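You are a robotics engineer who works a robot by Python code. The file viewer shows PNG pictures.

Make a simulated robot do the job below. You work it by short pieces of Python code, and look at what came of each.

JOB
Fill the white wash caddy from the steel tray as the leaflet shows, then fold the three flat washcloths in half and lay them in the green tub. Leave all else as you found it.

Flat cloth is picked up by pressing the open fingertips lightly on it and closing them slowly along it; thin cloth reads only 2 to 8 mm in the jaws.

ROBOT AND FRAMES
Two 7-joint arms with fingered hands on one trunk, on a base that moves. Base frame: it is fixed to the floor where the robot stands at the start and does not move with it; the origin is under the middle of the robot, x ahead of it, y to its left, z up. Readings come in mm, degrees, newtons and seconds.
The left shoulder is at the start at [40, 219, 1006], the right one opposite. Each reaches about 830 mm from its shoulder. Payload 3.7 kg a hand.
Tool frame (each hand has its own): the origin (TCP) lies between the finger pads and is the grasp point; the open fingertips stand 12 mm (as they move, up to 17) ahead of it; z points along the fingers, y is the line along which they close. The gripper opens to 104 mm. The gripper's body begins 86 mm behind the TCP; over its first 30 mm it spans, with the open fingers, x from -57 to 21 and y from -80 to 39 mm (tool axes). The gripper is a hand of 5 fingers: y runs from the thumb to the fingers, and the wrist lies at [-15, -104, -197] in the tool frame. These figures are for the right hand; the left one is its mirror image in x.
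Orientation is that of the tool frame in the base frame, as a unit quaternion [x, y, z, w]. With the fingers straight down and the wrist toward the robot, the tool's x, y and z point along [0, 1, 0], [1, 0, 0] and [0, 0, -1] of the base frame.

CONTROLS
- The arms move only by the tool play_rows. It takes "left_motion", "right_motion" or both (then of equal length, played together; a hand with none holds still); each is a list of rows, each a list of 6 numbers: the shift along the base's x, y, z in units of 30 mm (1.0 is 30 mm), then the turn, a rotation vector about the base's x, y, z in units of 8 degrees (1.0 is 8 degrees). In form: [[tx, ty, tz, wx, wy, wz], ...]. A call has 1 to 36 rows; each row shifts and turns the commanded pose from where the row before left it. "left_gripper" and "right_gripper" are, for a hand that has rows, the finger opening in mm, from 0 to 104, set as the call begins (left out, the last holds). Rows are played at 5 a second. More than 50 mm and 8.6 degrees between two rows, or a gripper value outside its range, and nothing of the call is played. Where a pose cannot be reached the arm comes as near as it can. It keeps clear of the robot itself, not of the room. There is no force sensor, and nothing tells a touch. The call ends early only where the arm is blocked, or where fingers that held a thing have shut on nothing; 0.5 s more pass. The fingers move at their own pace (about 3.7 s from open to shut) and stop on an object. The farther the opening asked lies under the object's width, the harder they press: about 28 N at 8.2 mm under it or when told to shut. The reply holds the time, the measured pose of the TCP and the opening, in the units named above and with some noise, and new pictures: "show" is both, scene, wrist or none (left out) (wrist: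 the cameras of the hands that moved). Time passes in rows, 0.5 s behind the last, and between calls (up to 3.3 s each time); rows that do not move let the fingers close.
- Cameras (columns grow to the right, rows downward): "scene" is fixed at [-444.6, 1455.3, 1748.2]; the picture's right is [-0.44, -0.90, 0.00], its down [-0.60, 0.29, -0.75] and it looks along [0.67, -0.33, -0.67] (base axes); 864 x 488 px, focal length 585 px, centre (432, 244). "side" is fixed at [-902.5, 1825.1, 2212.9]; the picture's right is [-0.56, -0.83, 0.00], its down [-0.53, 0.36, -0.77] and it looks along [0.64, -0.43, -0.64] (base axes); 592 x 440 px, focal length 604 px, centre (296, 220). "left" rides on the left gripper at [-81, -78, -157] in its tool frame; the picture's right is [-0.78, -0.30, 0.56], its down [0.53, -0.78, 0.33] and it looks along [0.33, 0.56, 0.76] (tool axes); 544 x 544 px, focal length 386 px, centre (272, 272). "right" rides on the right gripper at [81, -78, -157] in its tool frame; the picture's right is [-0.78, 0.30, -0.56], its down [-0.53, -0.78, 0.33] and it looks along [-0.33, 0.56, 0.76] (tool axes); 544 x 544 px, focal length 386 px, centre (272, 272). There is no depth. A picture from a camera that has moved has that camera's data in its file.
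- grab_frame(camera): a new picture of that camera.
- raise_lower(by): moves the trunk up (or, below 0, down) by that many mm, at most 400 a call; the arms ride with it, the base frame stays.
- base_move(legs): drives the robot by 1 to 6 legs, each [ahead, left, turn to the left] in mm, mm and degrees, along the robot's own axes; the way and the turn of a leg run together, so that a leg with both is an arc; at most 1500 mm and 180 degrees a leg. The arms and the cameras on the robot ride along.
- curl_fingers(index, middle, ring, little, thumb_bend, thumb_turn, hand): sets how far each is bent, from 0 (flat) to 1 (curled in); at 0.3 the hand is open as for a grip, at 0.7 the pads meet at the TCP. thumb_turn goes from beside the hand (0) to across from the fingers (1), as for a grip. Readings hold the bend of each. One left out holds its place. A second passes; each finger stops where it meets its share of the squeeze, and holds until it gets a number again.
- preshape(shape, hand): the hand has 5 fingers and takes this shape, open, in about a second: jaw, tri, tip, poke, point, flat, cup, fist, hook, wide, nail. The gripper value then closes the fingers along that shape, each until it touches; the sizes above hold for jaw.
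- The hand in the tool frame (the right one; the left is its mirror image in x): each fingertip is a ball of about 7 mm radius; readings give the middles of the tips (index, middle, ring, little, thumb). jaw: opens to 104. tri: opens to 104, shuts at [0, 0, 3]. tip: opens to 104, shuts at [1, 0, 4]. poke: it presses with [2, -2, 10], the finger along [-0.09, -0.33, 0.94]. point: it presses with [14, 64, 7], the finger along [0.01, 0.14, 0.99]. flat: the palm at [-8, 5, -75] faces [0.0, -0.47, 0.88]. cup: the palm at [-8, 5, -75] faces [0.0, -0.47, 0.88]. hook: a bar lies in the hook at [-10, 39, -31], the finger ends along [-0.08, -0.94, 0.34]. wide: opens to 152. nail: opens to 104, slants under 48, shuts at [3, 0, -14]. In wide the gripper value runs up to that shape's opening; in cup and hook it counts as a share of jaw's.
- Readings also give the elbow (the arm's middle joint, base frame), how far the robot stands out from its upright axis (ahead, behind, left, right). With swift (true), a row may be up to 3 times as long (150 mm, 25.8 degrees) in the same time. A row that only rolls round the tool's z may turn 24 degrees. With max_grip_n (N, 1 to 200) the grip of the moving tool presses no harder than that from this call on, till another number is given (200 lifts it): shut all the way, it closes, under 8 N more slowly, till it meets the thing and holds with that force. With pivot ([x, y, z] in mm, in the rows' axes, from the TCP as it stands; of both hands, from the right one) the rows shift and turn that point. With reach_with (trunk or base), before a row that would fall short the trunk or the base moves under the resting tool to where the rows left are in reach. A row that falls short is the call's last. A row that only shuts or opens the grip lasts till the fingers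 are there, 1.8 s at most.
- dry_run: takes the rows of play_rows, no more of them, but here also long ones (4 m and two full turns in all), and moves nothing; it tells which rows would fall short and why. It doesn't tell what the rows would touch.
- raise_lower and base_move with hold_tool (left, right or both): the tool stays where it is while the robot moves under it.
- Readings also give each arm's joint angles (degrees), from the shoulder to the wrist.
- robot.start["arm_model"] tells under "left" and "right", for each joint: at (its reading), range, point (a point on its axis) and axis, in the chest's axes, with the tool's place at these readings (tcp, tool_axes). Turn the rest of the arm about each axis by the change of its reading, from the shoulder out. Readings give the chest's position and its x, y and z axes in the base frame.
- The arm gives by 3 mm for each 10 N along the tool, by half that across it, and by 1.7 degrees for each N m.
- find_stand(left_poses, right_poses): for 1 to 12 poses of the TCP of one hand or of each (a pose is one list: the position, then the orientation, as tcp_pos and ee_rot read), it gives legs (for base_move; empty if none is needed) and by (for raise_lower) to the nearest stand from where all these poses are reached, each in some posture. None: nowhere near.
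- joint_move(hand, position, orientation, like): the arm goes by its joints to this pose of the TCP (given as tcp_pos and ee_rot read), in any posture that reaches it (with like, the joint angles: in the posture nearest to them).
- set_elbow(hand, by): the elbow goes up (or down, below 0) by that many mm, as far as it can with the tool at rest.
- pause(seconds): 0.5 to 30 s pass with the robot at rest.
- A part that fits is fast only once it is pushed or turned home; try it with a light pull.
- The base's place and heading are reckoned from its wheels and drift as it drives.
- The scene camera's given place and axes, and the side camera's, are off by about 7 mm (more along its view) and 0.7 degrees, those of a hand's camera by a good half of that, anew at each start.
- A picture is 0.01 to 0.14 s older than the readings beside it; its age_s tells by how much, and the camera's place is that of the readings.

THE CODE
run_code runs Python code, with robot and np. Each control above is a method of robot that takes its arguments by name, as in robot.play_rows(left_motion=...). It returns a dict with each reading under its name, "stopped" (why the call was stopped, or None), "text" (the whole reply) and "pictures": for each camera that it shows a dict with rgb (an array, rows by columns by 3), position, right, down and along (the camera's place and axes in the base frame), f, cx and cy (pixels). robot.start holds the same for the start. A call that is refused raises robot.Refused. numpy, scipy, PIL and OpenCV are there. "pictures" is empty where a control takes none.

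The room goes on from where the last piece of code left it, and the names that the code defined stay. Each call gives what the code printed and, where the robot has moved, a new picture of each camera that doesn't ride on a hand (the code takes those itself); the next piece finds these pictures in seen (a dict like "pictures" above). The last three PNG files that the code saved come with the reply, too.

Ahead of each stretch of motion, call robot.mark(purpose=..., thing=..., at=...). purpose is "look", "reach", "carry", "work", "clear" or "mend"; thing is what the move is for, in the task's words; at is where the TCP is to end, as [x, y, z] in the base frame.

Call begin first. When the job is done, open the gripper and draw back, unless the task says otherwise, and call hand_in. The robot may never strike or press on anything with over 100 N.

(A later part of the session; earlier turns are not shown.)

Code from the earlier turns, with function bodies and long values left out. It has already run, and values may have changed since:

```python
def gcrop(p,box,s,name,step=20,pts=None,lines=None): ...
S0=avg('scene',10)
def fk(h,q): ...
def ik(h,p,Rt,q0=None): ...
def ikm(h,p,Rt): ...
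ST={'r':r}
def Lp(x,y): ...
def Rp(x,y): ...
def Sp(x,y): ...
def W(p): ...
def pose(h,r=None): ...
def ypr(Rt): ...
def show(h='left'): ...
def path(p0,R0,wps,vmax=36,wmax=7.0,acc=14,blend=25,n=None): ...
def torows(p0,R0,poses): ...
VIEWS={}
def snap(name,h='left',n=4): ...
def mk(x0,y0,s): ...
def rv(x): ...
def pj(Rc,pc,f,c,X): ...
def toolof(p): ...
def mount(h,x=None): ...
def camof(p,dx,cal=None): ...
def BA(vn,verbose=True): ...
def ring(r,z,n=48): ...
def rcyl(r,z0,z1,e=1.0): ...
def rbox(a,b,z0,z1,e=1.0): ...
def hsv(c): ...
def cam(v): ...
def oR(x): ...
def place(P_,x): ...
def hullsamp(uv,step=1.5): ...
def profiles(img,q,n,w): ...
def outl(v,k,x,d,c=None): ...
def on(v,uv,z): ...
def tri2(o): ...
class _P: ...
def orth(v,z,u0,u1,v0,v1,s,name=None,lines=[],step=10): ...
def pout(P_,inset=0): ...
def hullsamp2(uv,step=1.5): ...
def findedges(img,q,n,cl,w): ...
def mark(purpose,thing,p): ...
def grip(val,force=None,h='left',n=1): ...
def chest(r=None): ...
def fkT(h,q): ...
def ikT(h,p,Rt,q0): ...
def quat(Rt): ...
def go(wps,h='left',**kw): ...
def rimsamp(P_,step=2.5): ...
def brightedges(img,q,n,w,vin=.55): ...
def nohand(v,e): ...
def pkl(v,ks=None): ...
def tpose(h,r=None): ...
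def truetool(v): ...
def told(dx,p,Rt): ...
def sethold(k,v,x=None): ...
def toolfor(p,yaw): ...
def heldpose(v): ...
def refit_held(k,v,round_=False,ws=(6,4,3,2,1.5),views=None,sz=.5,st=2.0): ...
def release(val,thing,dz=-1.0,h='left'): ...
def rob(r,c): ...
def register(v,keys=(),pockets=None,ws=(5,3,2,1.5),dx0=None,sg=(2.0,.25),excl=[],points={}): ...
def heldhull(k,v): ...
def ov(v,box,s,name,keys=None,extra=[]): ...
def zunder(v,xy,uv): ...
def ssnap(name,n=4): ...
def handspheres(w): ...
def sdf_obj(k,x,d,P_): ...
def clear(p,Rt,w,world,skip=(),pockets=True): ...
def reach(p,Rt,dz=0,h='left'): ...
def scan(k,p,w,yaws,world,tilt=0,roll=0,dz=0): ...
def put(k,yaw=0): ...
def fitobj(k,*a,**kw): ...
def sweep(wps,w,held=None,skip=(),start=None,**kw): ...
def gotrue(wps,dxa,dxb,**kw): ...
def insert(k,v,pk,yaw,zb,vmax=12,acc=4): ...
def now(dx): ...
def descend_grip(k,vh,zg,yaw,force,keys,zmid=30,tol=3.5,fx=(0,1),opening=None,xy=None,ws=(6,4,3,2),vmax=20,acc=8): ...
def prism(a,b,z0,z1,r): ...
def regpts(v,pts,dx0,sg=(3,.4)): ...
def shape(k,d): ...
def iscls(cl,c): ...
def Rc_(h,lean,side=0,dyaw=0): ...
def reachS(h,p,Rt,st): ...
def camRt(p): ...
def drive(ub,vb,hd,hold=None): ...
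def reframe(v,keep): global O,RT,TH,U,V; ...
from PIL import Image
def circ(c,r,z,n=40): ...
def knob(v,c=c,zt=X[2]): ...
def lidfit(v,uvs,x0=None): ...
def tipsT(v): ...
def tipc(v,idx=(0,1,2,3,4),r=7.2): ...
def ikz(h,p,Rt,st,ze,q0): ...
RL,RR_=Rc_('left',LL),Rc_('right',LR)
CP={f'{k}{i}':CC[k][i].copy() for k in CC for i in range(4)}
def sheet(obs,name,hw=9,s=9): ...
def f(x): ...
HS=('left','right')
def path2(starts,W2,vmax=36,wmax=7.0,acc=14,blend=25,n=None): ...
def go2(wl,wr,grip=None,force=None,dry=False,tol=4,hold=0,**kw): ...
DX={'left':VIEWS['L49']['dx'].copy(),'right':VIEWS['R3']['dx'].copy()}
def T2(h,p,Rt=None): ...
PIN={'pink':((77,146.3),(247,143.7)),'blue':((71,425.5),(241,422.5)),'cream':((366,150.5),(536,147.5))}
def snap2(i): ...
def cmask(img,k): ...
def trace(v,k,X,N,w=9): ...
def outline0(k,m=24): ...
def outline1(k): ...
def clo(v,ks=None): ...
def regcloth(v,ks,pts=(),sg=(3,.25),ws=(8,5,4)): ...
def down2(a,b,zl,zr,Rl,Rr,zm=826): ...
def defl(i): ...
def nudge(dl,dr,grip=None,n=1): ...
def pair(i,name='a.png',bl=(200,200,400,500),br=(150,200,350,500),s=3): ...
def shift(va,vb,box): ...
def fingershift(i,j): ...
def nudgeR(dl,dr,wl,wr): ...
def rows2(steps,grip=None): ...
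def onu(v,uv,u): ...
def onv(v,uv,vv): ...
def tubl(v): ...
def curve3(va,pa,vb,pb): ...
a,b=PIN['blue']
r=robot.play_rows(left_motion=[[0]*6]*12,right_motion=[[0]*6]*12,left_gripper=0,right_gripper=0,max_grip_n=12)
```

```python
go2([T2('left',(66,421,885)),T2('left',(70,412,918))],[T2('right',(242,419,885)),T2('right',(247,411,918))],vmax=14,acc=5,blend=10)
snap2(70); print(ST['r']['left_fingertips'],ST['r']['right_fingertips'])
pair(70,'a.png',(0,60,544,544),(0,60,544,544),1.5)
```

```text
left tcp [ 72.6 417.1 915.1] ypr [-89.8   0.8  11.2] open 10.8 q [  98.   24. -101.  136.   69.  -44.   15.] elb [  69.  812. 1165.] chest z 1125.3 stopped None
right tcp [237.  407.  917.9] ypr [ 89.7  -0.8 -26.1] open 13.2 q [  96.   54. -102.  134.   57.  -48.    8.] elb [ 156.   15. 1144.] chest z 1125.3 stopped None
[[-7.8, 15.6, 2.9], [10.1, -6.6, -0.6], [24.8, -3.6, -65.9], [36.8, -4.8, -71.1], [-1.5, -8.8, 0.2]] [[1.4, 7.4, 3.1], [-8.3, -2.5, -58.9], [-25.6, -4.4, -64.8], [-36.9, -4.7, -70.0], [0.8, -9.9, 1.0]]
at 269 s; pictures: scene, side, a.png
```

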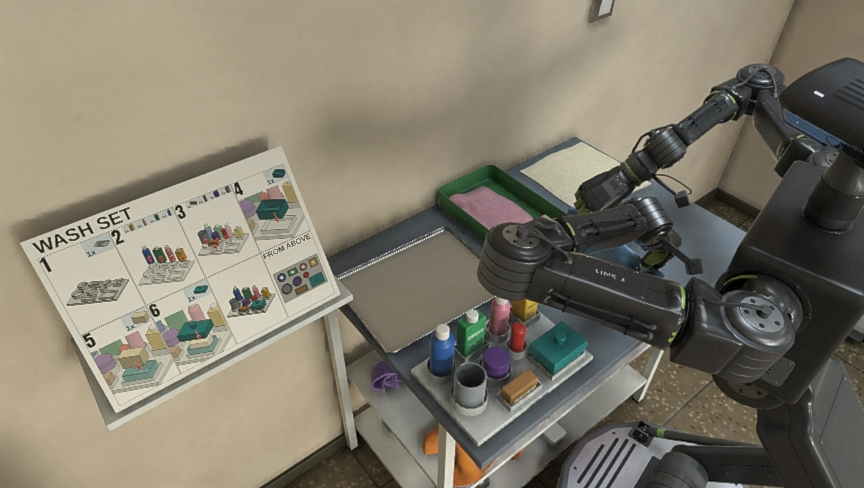

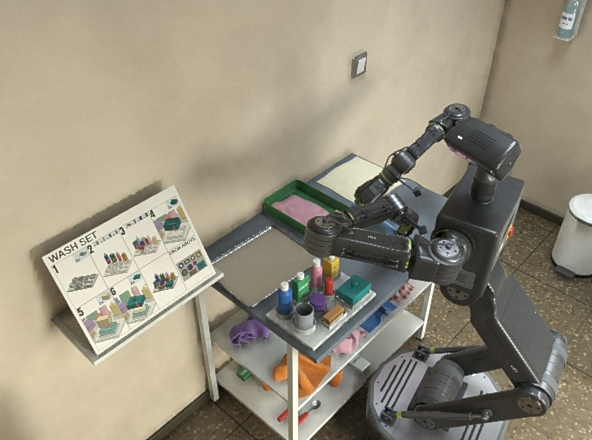

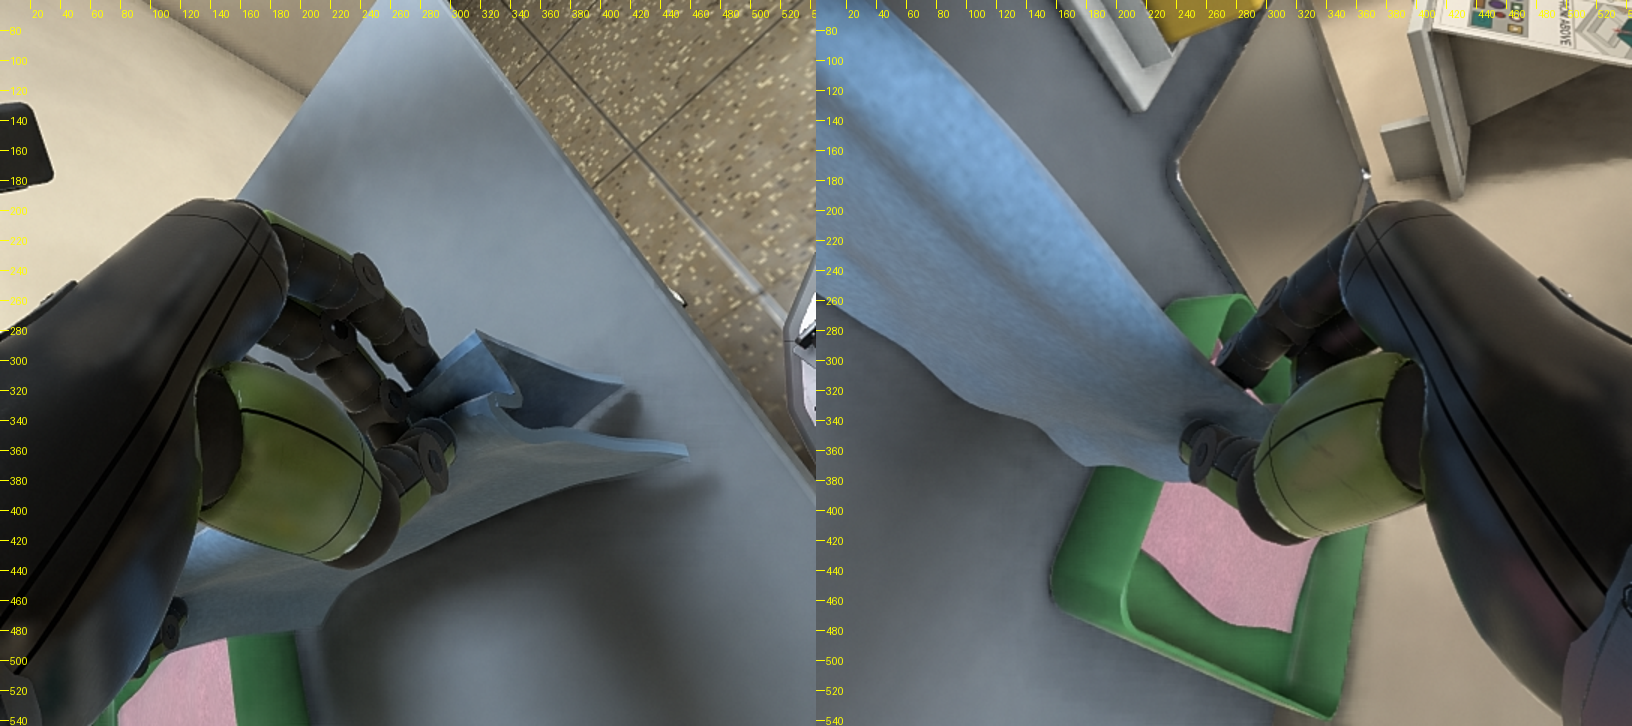

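```python
for u in (25,35,45): print(u,onu('L70',(416,316),u).round(0),onu('L70',(459,362),u).round(0))
DXT={'left':VIEWS['L65']['dx'].copy(),'right':VIEWS['R65']['dx'].copy()}; DXB={h:DX[h].copy() for h in HS}
def TT(h,p,f=1,Rt=None): return told(DXB[h]*(1-f)+DXT[h]*f,p,Rt)
mark('carry','blue washcloth',(366,468,833))
pl=[((90,350,920),.1),((170,303,920),.4),((335,296,915),1),((366,310,905),1),((366,352,888),1),((366,405,865),1)]
wl=[TT('left',p,f) for p,f in pl]; wr=[TT('right',np.array(p)+[177,-1,1],f) for p,f in pl]
go2(wl+[TT('left',(366,490,832))],wr+[TT('right',(543,490,832))],dry=True,vmax=30)
go2(wl,wr,vmax=24,acc=7,blend=25)
DX={h:DXT[h].copy() for h in HS}
snap2(71); print(ST['r']['left_fingertips'],ST['r']['right_fingertips'])
pair(71,'a.png',(0,60,544,544),(0,60,544,544),1.5)
ssnap('S20'); VIEWS['S20']['cT']=S0['cT']; gcrop(VIEWS['S20'],(430,130,590,260),6,'b.png')
```

```text
25 [ 25. 416. 854.] [ 25. 442. 832.]
35 [ 35. 404. 823.] [ 35. 434. 798.]
45 [ 45. 392. 792.] [ 45. 426. 763.]
20 every row is in reach
left tcp [369.8 412.5 863.8] ypr [-89.8   0.5  11.1] open 10.6 q [ 80.   3. -85.  59. 103. -57. -59.] elb [ 114.  702. 1073.] chest z 1124.7 stopped None
right tcp [530.6 403.1 864.1] ypr [ 89.6  -0.3 -26.3] open 10.1 q [ 86.  29. -98.  55. 116. -40. -73.] elb [ 213.  138. 1103.] chest z 1124.7 stopped None
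[[-8.6, 14.0, 2.7], [10.1, -6.6, -0.6], [24.8, -3.6, -65.9], [36.8, -4.8, -71.1], [-1.8, -9.8, -1.0]] [[1.6, 6.8, 2.0], [-8.3, -2.5, -58.9], [-25.6, -4.4, -64.8], [-36.9, -4.7, -70.0], [0.9, -8.8, 1.5]]
at 275 s; pictures: scene, side, a.png, b.png
```

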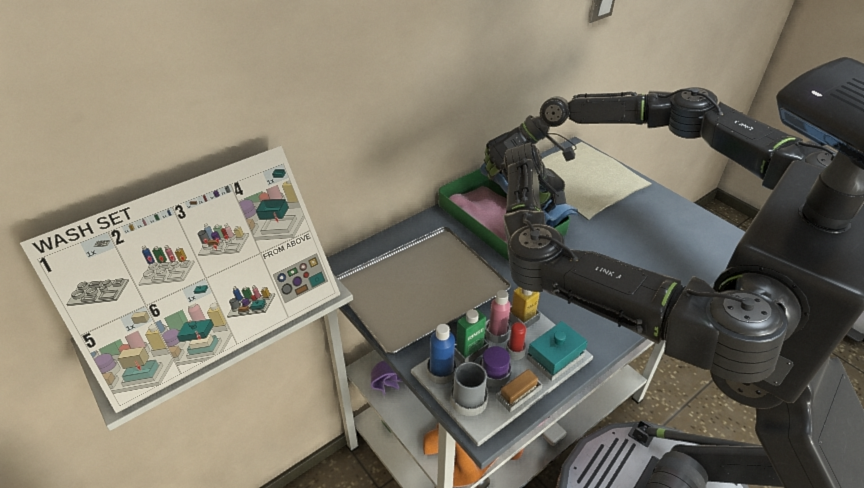

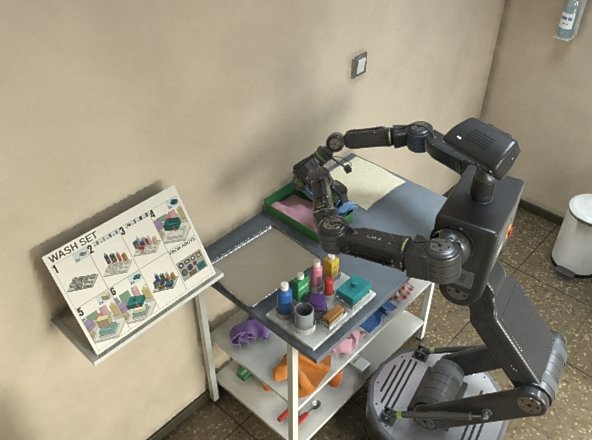

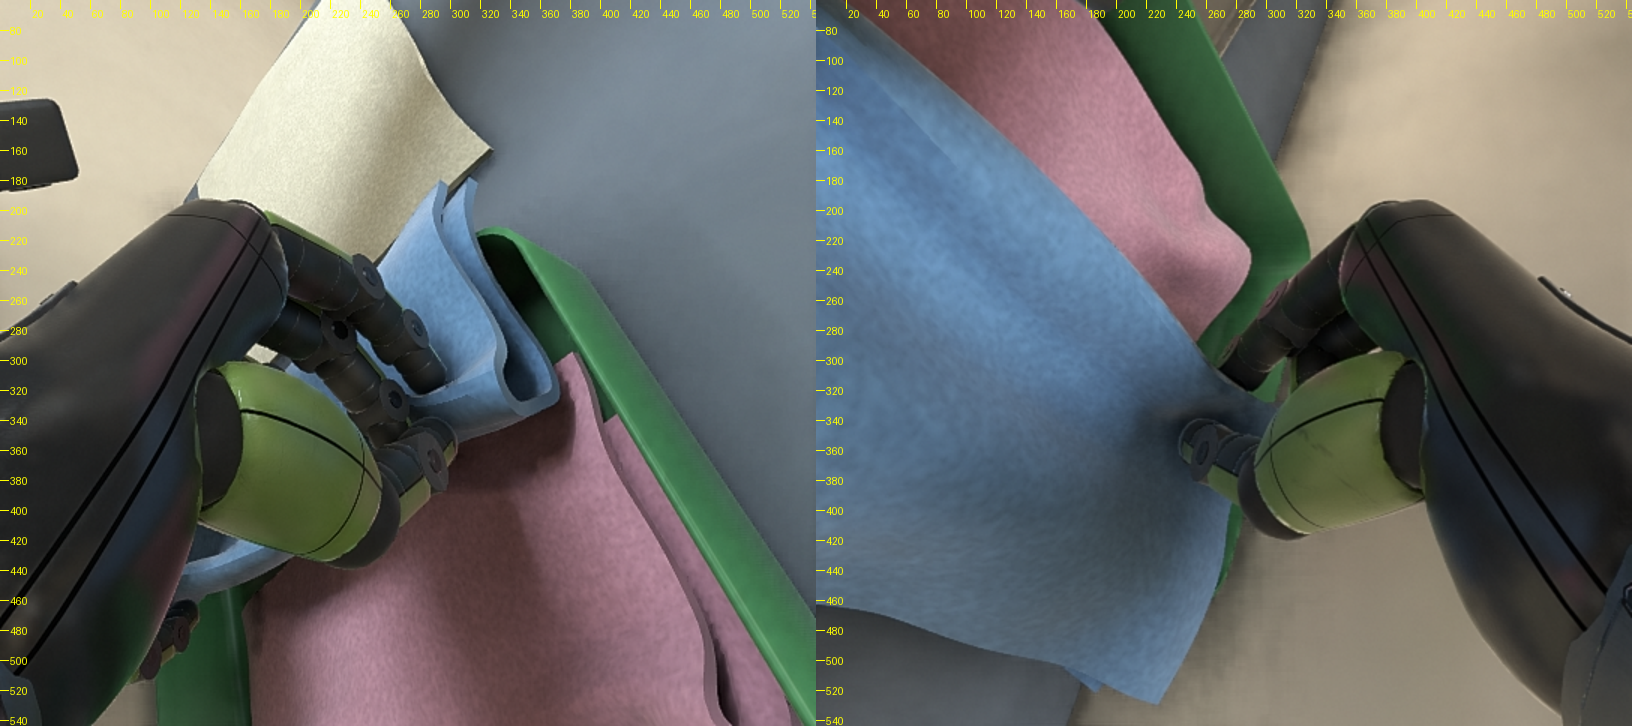

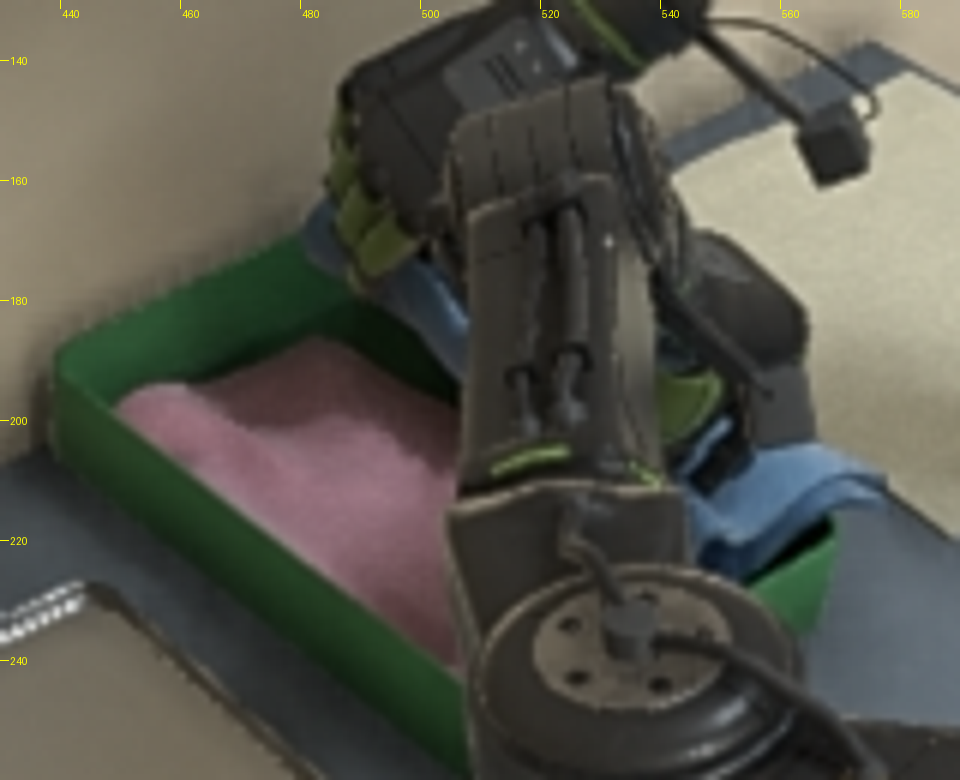

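```python
print('far corners',on('R71',(228,529),862).round(0),on('R71',(187,521),845).round(0),'near',tri2([('L71',(314,179)),('S20',(577,212))]).round(0),on('L71',(295,180),862).round(0),'crease near',tri2([('L71',(362,332)),('S20',(554,226))]).round(0))
pl=[(364,440,857),(363,470,847),(363,484,838)]
go2([T2('left',p) for p in pl],[T2('right',np.array(p)+[176,-1,1]) for p in pl],vmax=12,acc=4,blend=10)
snap2(72); print(ST['r']['left_fingertips'],ST['r']['right_fingertips'])
pair(72,'a.png',(0,60,544,544),(0,60,544,544),1.5)
ssnap('S21'); VIEWS['S21']['cT']=S0['cT']; gcrop(VIEWS['S21'],(430,130,590,260),6,'b.png')
```

```text
far corners [566. 324. 862.] [559. 321. 845.] near [308. 348. 871.] [321. 329. 862.] crease near [316. 423. 867.]
left tcp [366.4 490.7 838.7] ypr [-89.9   0.6  11. ] open 0.0 q [ 77.  13. -85.  63. 106. -57. -66.] elb [  94.  756. 1059.] chest z 1126.7 stopped stopped in row 10 (left hand): the held thing left the tool; the commanded pose is now the measured one
right tcp [526.4 478.9 838.6] ypr [ 89.6  -0.3 -26.3] open 10.1 q [  84.   18. -100.   46.  115.  -36.  -70.] elb [ 221.  203. 1089.] chest z 1126.7 stopped stopped in row 10 (left hand): the held thing left the tool; the commanded pose is now the measured one
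time_s: 276.9
left_tcp_pos: [400.2, 841.8, 838.7]
left_ee_rot: [0.99, 0.103, 0.096, -0.005]
left_opening: 0.0
left_shape: tri
left_bend: [0.68, 0.71, 0.95, 0.96, 0.7, 1.0]
left_fingertips: [[-8.8, 6.9, 5.0], [8.2, -0.1, 5.5], [25.5, -7.1, -55.6], [35.5, -7.9, -62.1], [-0.9, -6.5, 3.6]]
left_joint angles: [77.1, 13.2, -84.7, 63.0, 105.6, -57.4, -65.9]
left_elbow: [80.0, 1045.9, 1059.0]
right_tcp_pos: [559.2, 862.8, 838.6]
right_ee_rot: [-0.097, 0.969, 0.02, 0.227]
right_opening: 10.1
right_shape: tip
right_bend: [0.7, 1.0, 1.0, 1.0, 0.67, 1.0]
right_fingertips: [[1.6, 6.8, 2.0], [-8.3, -2.5, -58.9], [-25.6, -4.4, -64.8], [-36.9, -4.7, -70.0], [0.9, -8.8, 1.5]]
right_joint angles: [83.6, 17.5, -100.1, 45.8, 114.8, -36.2, -69.7]
right_elbow: [316.0, 530.1, 1089.2]
left joints allow a turn about the tool's z of: [40.0, -30.0]
right joints allow a turn about the tool's z of: [10.0, -20.0]
trunk travel left (down, up): [-364.0, 107.0]
robot x, y, heading: [-123.0, 652.1, 24.3]
stands out: [740.0, 360.0, 340.0, 370.0]
chest position: [-118.3, 656.2, 1126.7]
chest axes: [[0.9097, 0.4152, -0.0035], [-0.4152, 0.9097, 0.0002], [0.0033, 0.0013, 1.0]]
stopped in row 10 (left hand): the held thing left the tool; the commanded pose is now the measured one
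Traceback (most recent call last):
  File "code153", line 3, in <module>
    go2([T2('left',p) for p in pl],[T2('right',np.array(p)+[176,-1,1]) for p in pl],vmax=12,acc=4,blend=10)
    ~~~^^^^^^^^^^^^^^^^^^^^^^^^^^^^^^^^^^^^^^^^^^^^^^^^^^^^^^^^^^^^^^^^^^^^^^^^^^^^^^^^^^^^^^^^^^^^^^^^^^^^
  File "code115", line 31, in go2
    if r['stopped'] or e>tol: print(r['text']); raise RuntimeError('off by %.1f'%e)
                                                ^^^^^^^^^^^^^^^^^^^^^^^^^^^^^^^^^^^
RuntimeError: off by 2.7
at 277 s; pictures: scene, side
```

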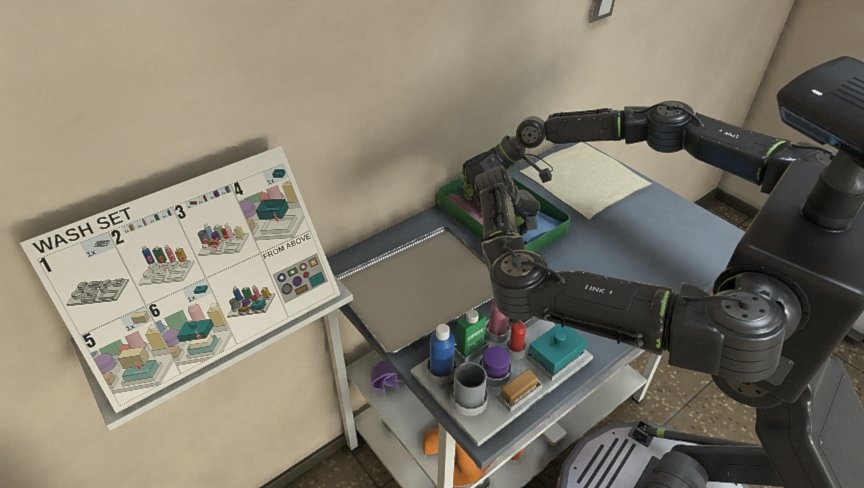

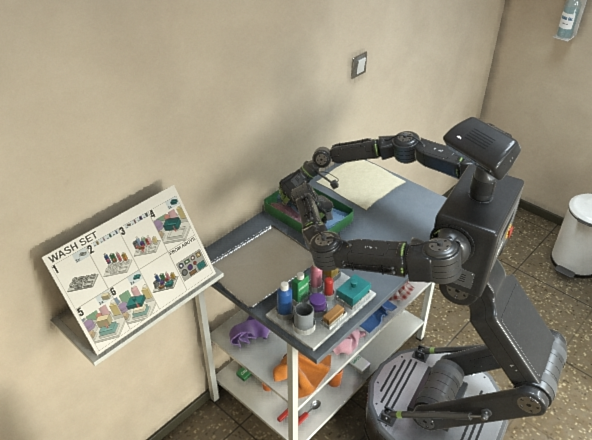

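```python
snap2(72)
pair(72,'a.png',(0,60,544,544),(0,60,544,544),1.5)
ssnap('S21'); VIEWS['S21']['cT']=S0['cT']; gcrop(VIEWS['S21'],(430,130,590,260),6,'b.png')
gcrop(VIEWS['L72'],(180,130,420,420),4,'c.png')
```

```text
at 286 s; pictures: a.png, b.png, c.png
```

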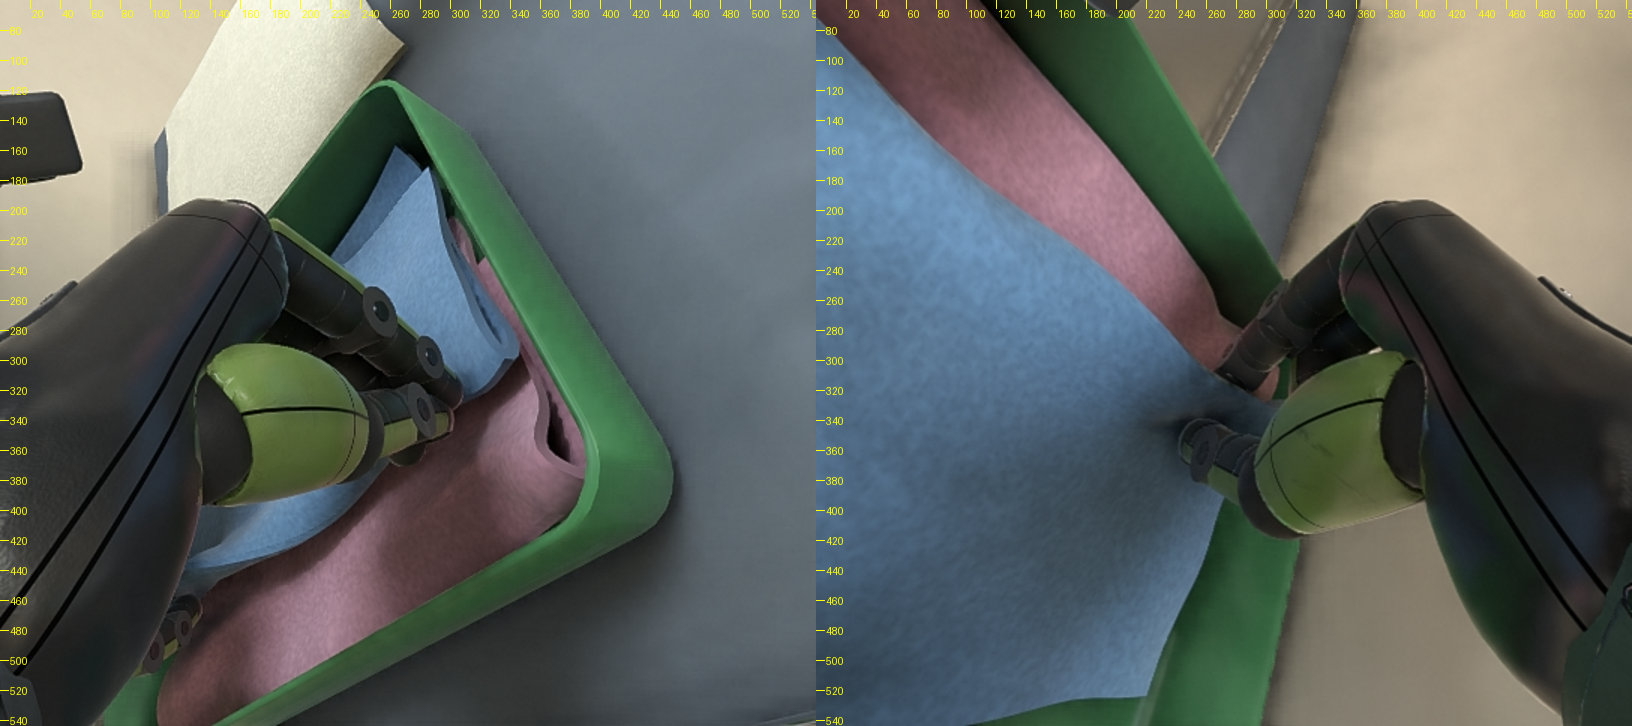

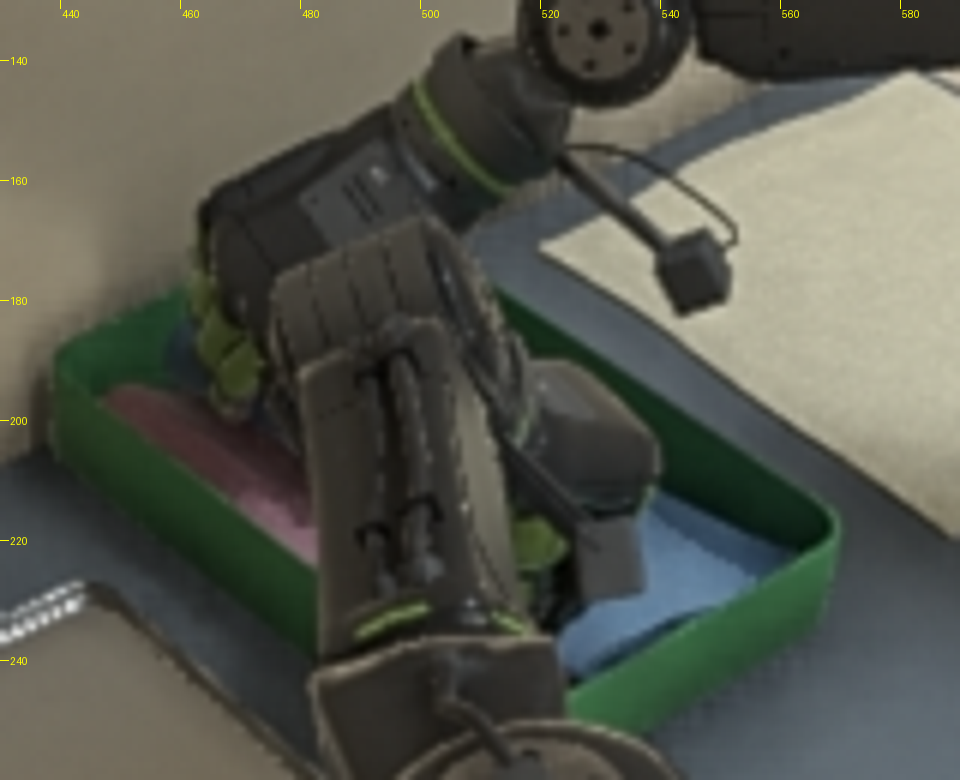

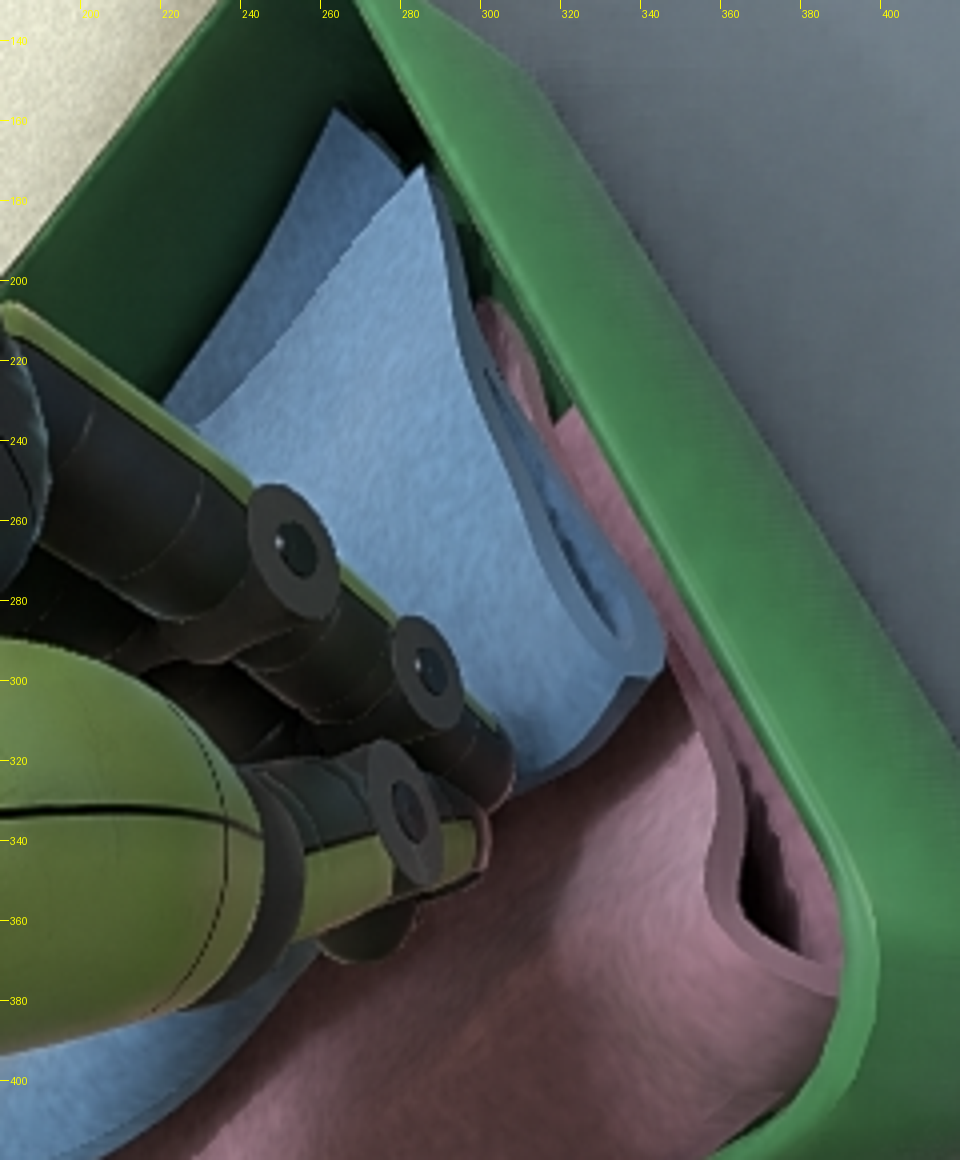

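```python
mark('clear','blue washcloth',(363,470,900))
r=robot.play_rows(left_motion=[[0,0,x,0,0,0] for x in(.1,.2,.2,.2)],right_motion=[[0]*6]*4,right_gripper=30); ST['r']=r; print(r['right_fingertips'],r['stopped'])
go2([T2('left',(363,484,875)),T2('left',(362,468,900))],[T2('right',(537,484,870)),T2('right',(536,466,900))],vmax=16,acc=6,blend=10,grip=52)
snap2(73); pair(73,'a.png',(60,100,544,544),(0,100,484,544),1.75)
ssnap('S22'); VIEWS['S22']['cT']=S0['cT']; gcrop(VIEWS['S22'],(430,130,590,260),6,'b.png')
```

```text
[[0.5, 23.2, 4.0], [-8.7, -3.8, -48.5], [-25.2, -6.5, -55.6], [-37.3, -7.8, -62.7], [0.1, -23.1, 3.6]] None
left tcp [365.4 476.1 898.6] ypr [-89.8   0.6  11. ] open 51.7 q [ 82.  12. -82.  66. 106. -62. -60.] elb [ 100.  754. 1088.] chest z 1126.7 stopped None
right tcp [524.2 462.9 898.1] ypr [ 89.6  -0.4 -26.3] open 51.0 q [  90.   22. -100.   53.  112.  -40.  -64.] elb [ 221.  175. 1123.] chest z 1126.7 stopped None
at 290 s; pictures: scene, side, a.png, b.png
```

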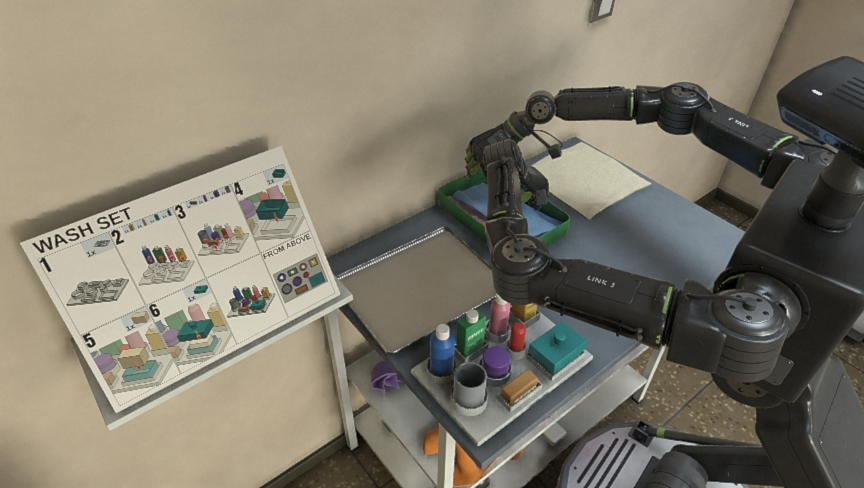

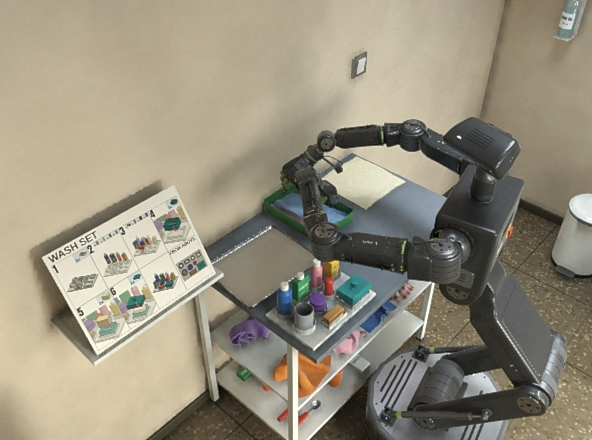

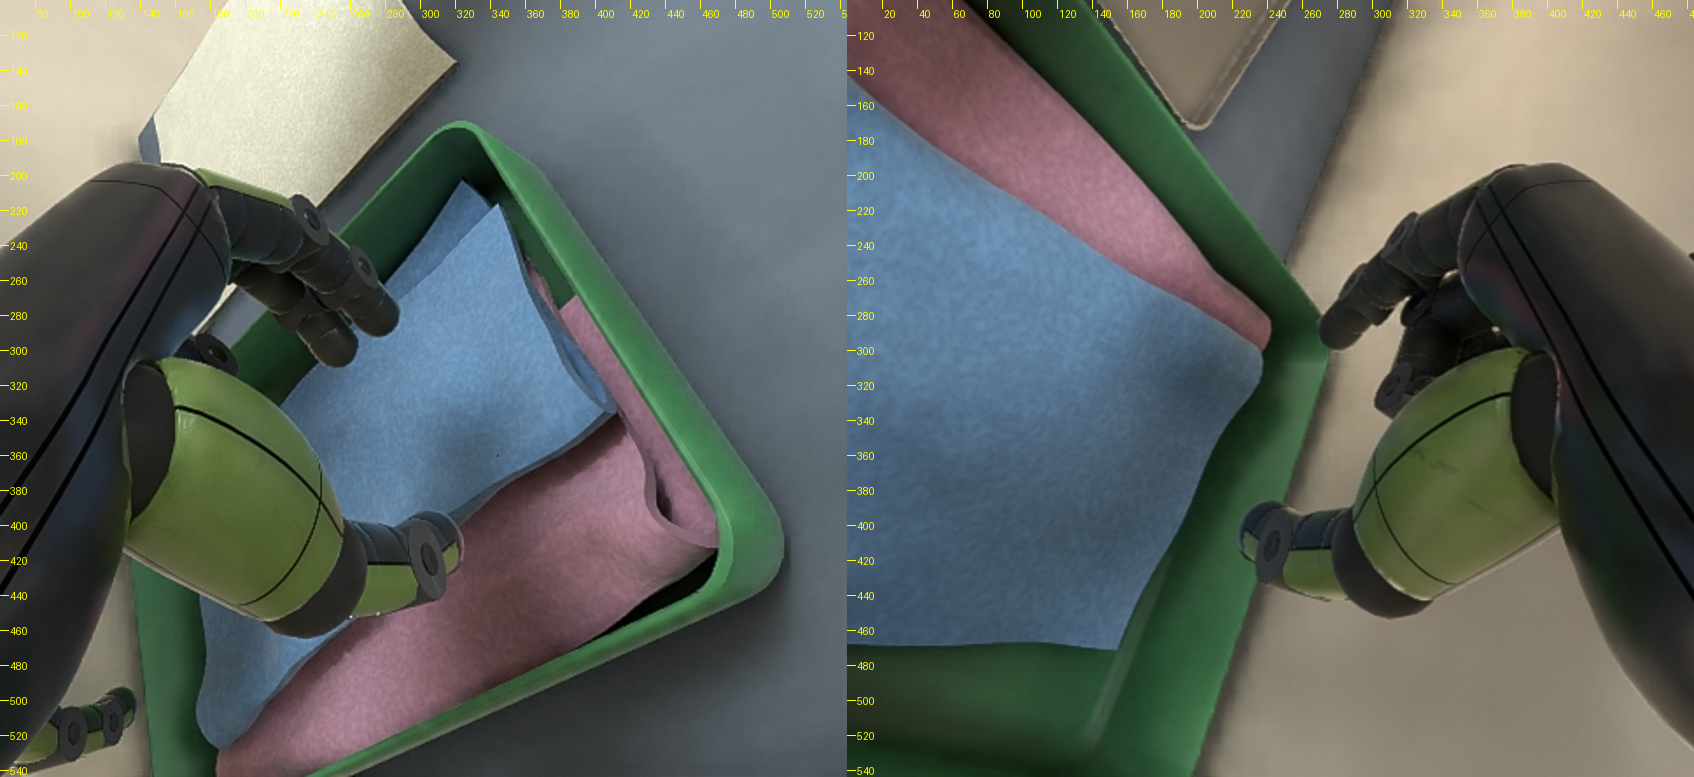

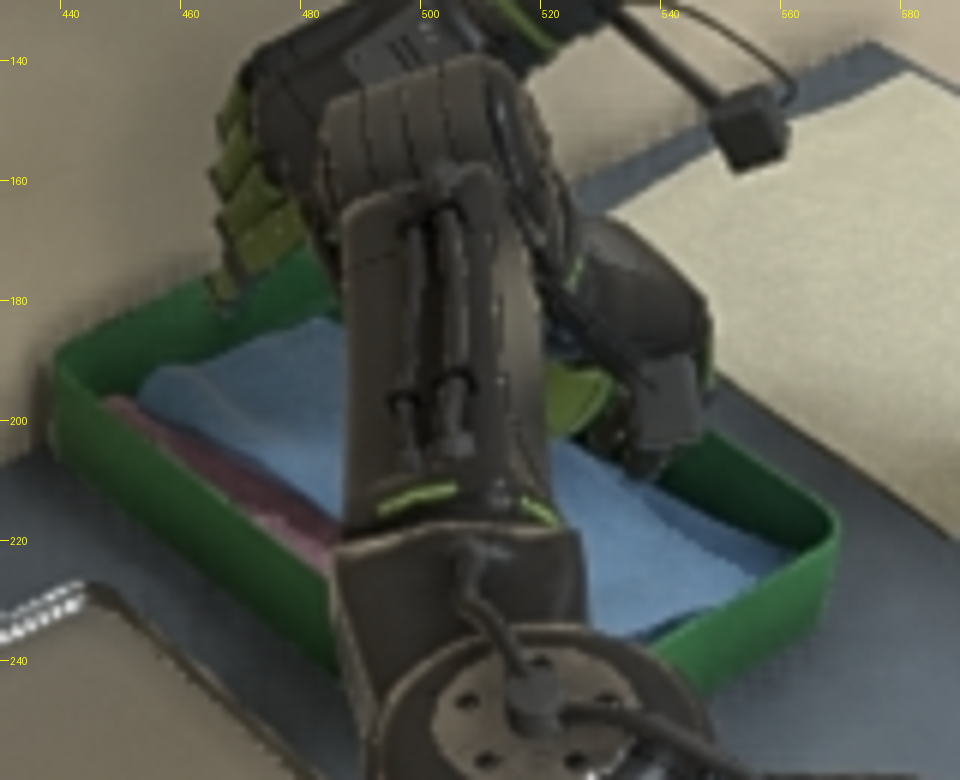

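```python
regcloth('L73',['cream'],[(CP['cream2'],(320.3,135))],sg=(2,.2))
print('near top',tri2([('L73',(344.5,216.5)),('L72',(285.5,171)),('S22',(557,226))]).round(0),on('L73',(344.5,216.5),818).round(0),'near bottom',tri2([('L73',(324,203)),('L72',(263.5,157))]).round(0))
print('near crease',tri2([('L73',(411,332)),('L72',(346,293))]).round(0),'far corner',tri2([('R73',(154.5,471)),('S22',(483,183))]).round(0),'far crease',tri2([('R73',(236,308)),('S22',(454,195)),('L73',(178,520))]).round(0))
print('crease',[on('L73',q,822).round(0)[:2].tolist() for q in [(380,356),(340,381),(258,457),(225,490)]])
print('edge',[on('R73',q,816).round(0)[:2].tolist() for q in [(2,468),(60,468),(110,467)]],[on('L73',q,815).round(0)[:2].tolist() for q in [(300,252),(230,315)]])
A=orth('L73',818,300,610,340,560,2.6,None,step=20);B=orth('R73',818,300,610,340,560,2.6,None,step=20);im=Image.new('RGB',(A.width*2,A.height));im.paste(A,(0,0));im.paste(B,(A.width,0));im.save('a.png')
```

```text
regcloth L73 [-3.16 -7.91  1.69 -0.05 -0.51 -0.43] n 27 med 0.28 [ 0.2 -0.1]
near top [326. 385. 832.] [331. 371. 818.] near bottom [339. 349. 820.]
near crease [334. 467. 809.] far corner [582. 398. 817.] far crease [569. 506. 837.]
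crease [[354.0, 474.0], [387.0, 474.0], [478.0, 489.0], [523.0, 498.0]]
edge [[498.0, 376.0], [524.0, 383.0], [551.0, 391.0]] [[379.0, 365.0], [474.0, 365.0]]
at 290 s; pictures: a.png
```

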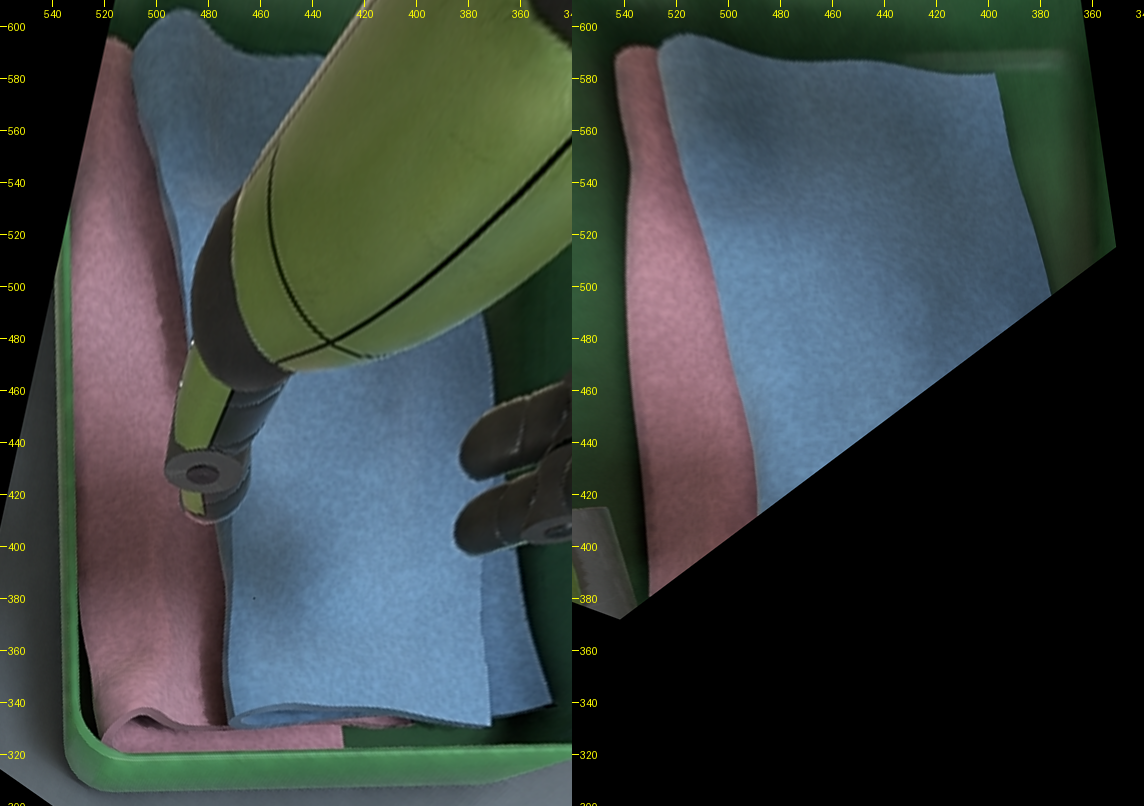

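```python
PIN['cream']=((360,148),(537,145.5)); a,b=PIN['cream']
for vb in (215,235):
    print(vb,ikz('left',(*a,810),RL,(-184,vb,13,1126),1060,np.array([80,3,-85,59,103,-57,-59.])),ikz('right',(b[0]-12,b[1],810),RR_,(-184,vb,13,1126),1080,np.array([86,29,-98,55,116,-40,-73.])))
print(ikz('right',(528,486,842),RR_,(-184,385,13,1126),1080,np.array([84,18,-100,46,115,-36,-70.])))
mark('reach','cream washcloth',(*a,812))
ST['r']=robot.preshape(shape='tip',hand='left')
drive(-184,218,13)
snap2(74)
gcrop(VIEWS['R74'],(0,0,544,544),1.9,'a.png',lines=clo('R74',['cream'])+tubl('R74'))
gcrop(VIEWS['L74'],(0,0,544,544),1.9,'b.png',lines=clo('L74',['cream']))
ssnap('S23'); VIEWS['S23']['cT']=S0['cT']; gcrop(VIEWS['S23'],(430,130,590,280),6,'c.png')
```

```text
215 (array([ 78.,  -8., -95.,  49., 107., -48., -60.]), 0.0, 15, array([ 116.,  442., 1060.])) (array([  81.,   34., -101.,   53.,  127.,  -37.,  -88.]), 0.0, 37, array([ 203.,  -89., 1080.]))
235 (array([ 78., -12., -95.,  45., 108., -48., -60.]), 0.0, 11, array([ 116.,  442., 1060.])) (array([  81.,   36., -101.,   53.,  128.,  -38.,  -90.]), 0.0, 36, array([ 199.,  -81., 1080.]))
(array([ 82.,   9., -97.,  34., 116., -40., -74.]), 0.0, 32, array([ 216.,  220., 1080.]))
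leg [ -42. -189.] 0.4 now [-180.5  221.5] 13.4 None 293.1
left tcp [365.5 281.2 898.5] ypr [-89.8   0.5  11. ] open 104.1 q [ 82.  12. -82.  66. 106. -61. -60.] elb [ 100.  559. 1088.] chest z 1126.7 stopped None
right tcp [524.3 268.3 898. ] ypr [ 89.6  -0.3 -26.3] open 51.0 q [  90.   22. -100.   53.  112.  -40.  -64.] elb [ 221.  -20. 1123.] chest z 1126.7 stopped None
at 293 s; pictures: scene, side, a.png, b.png, c.png
```

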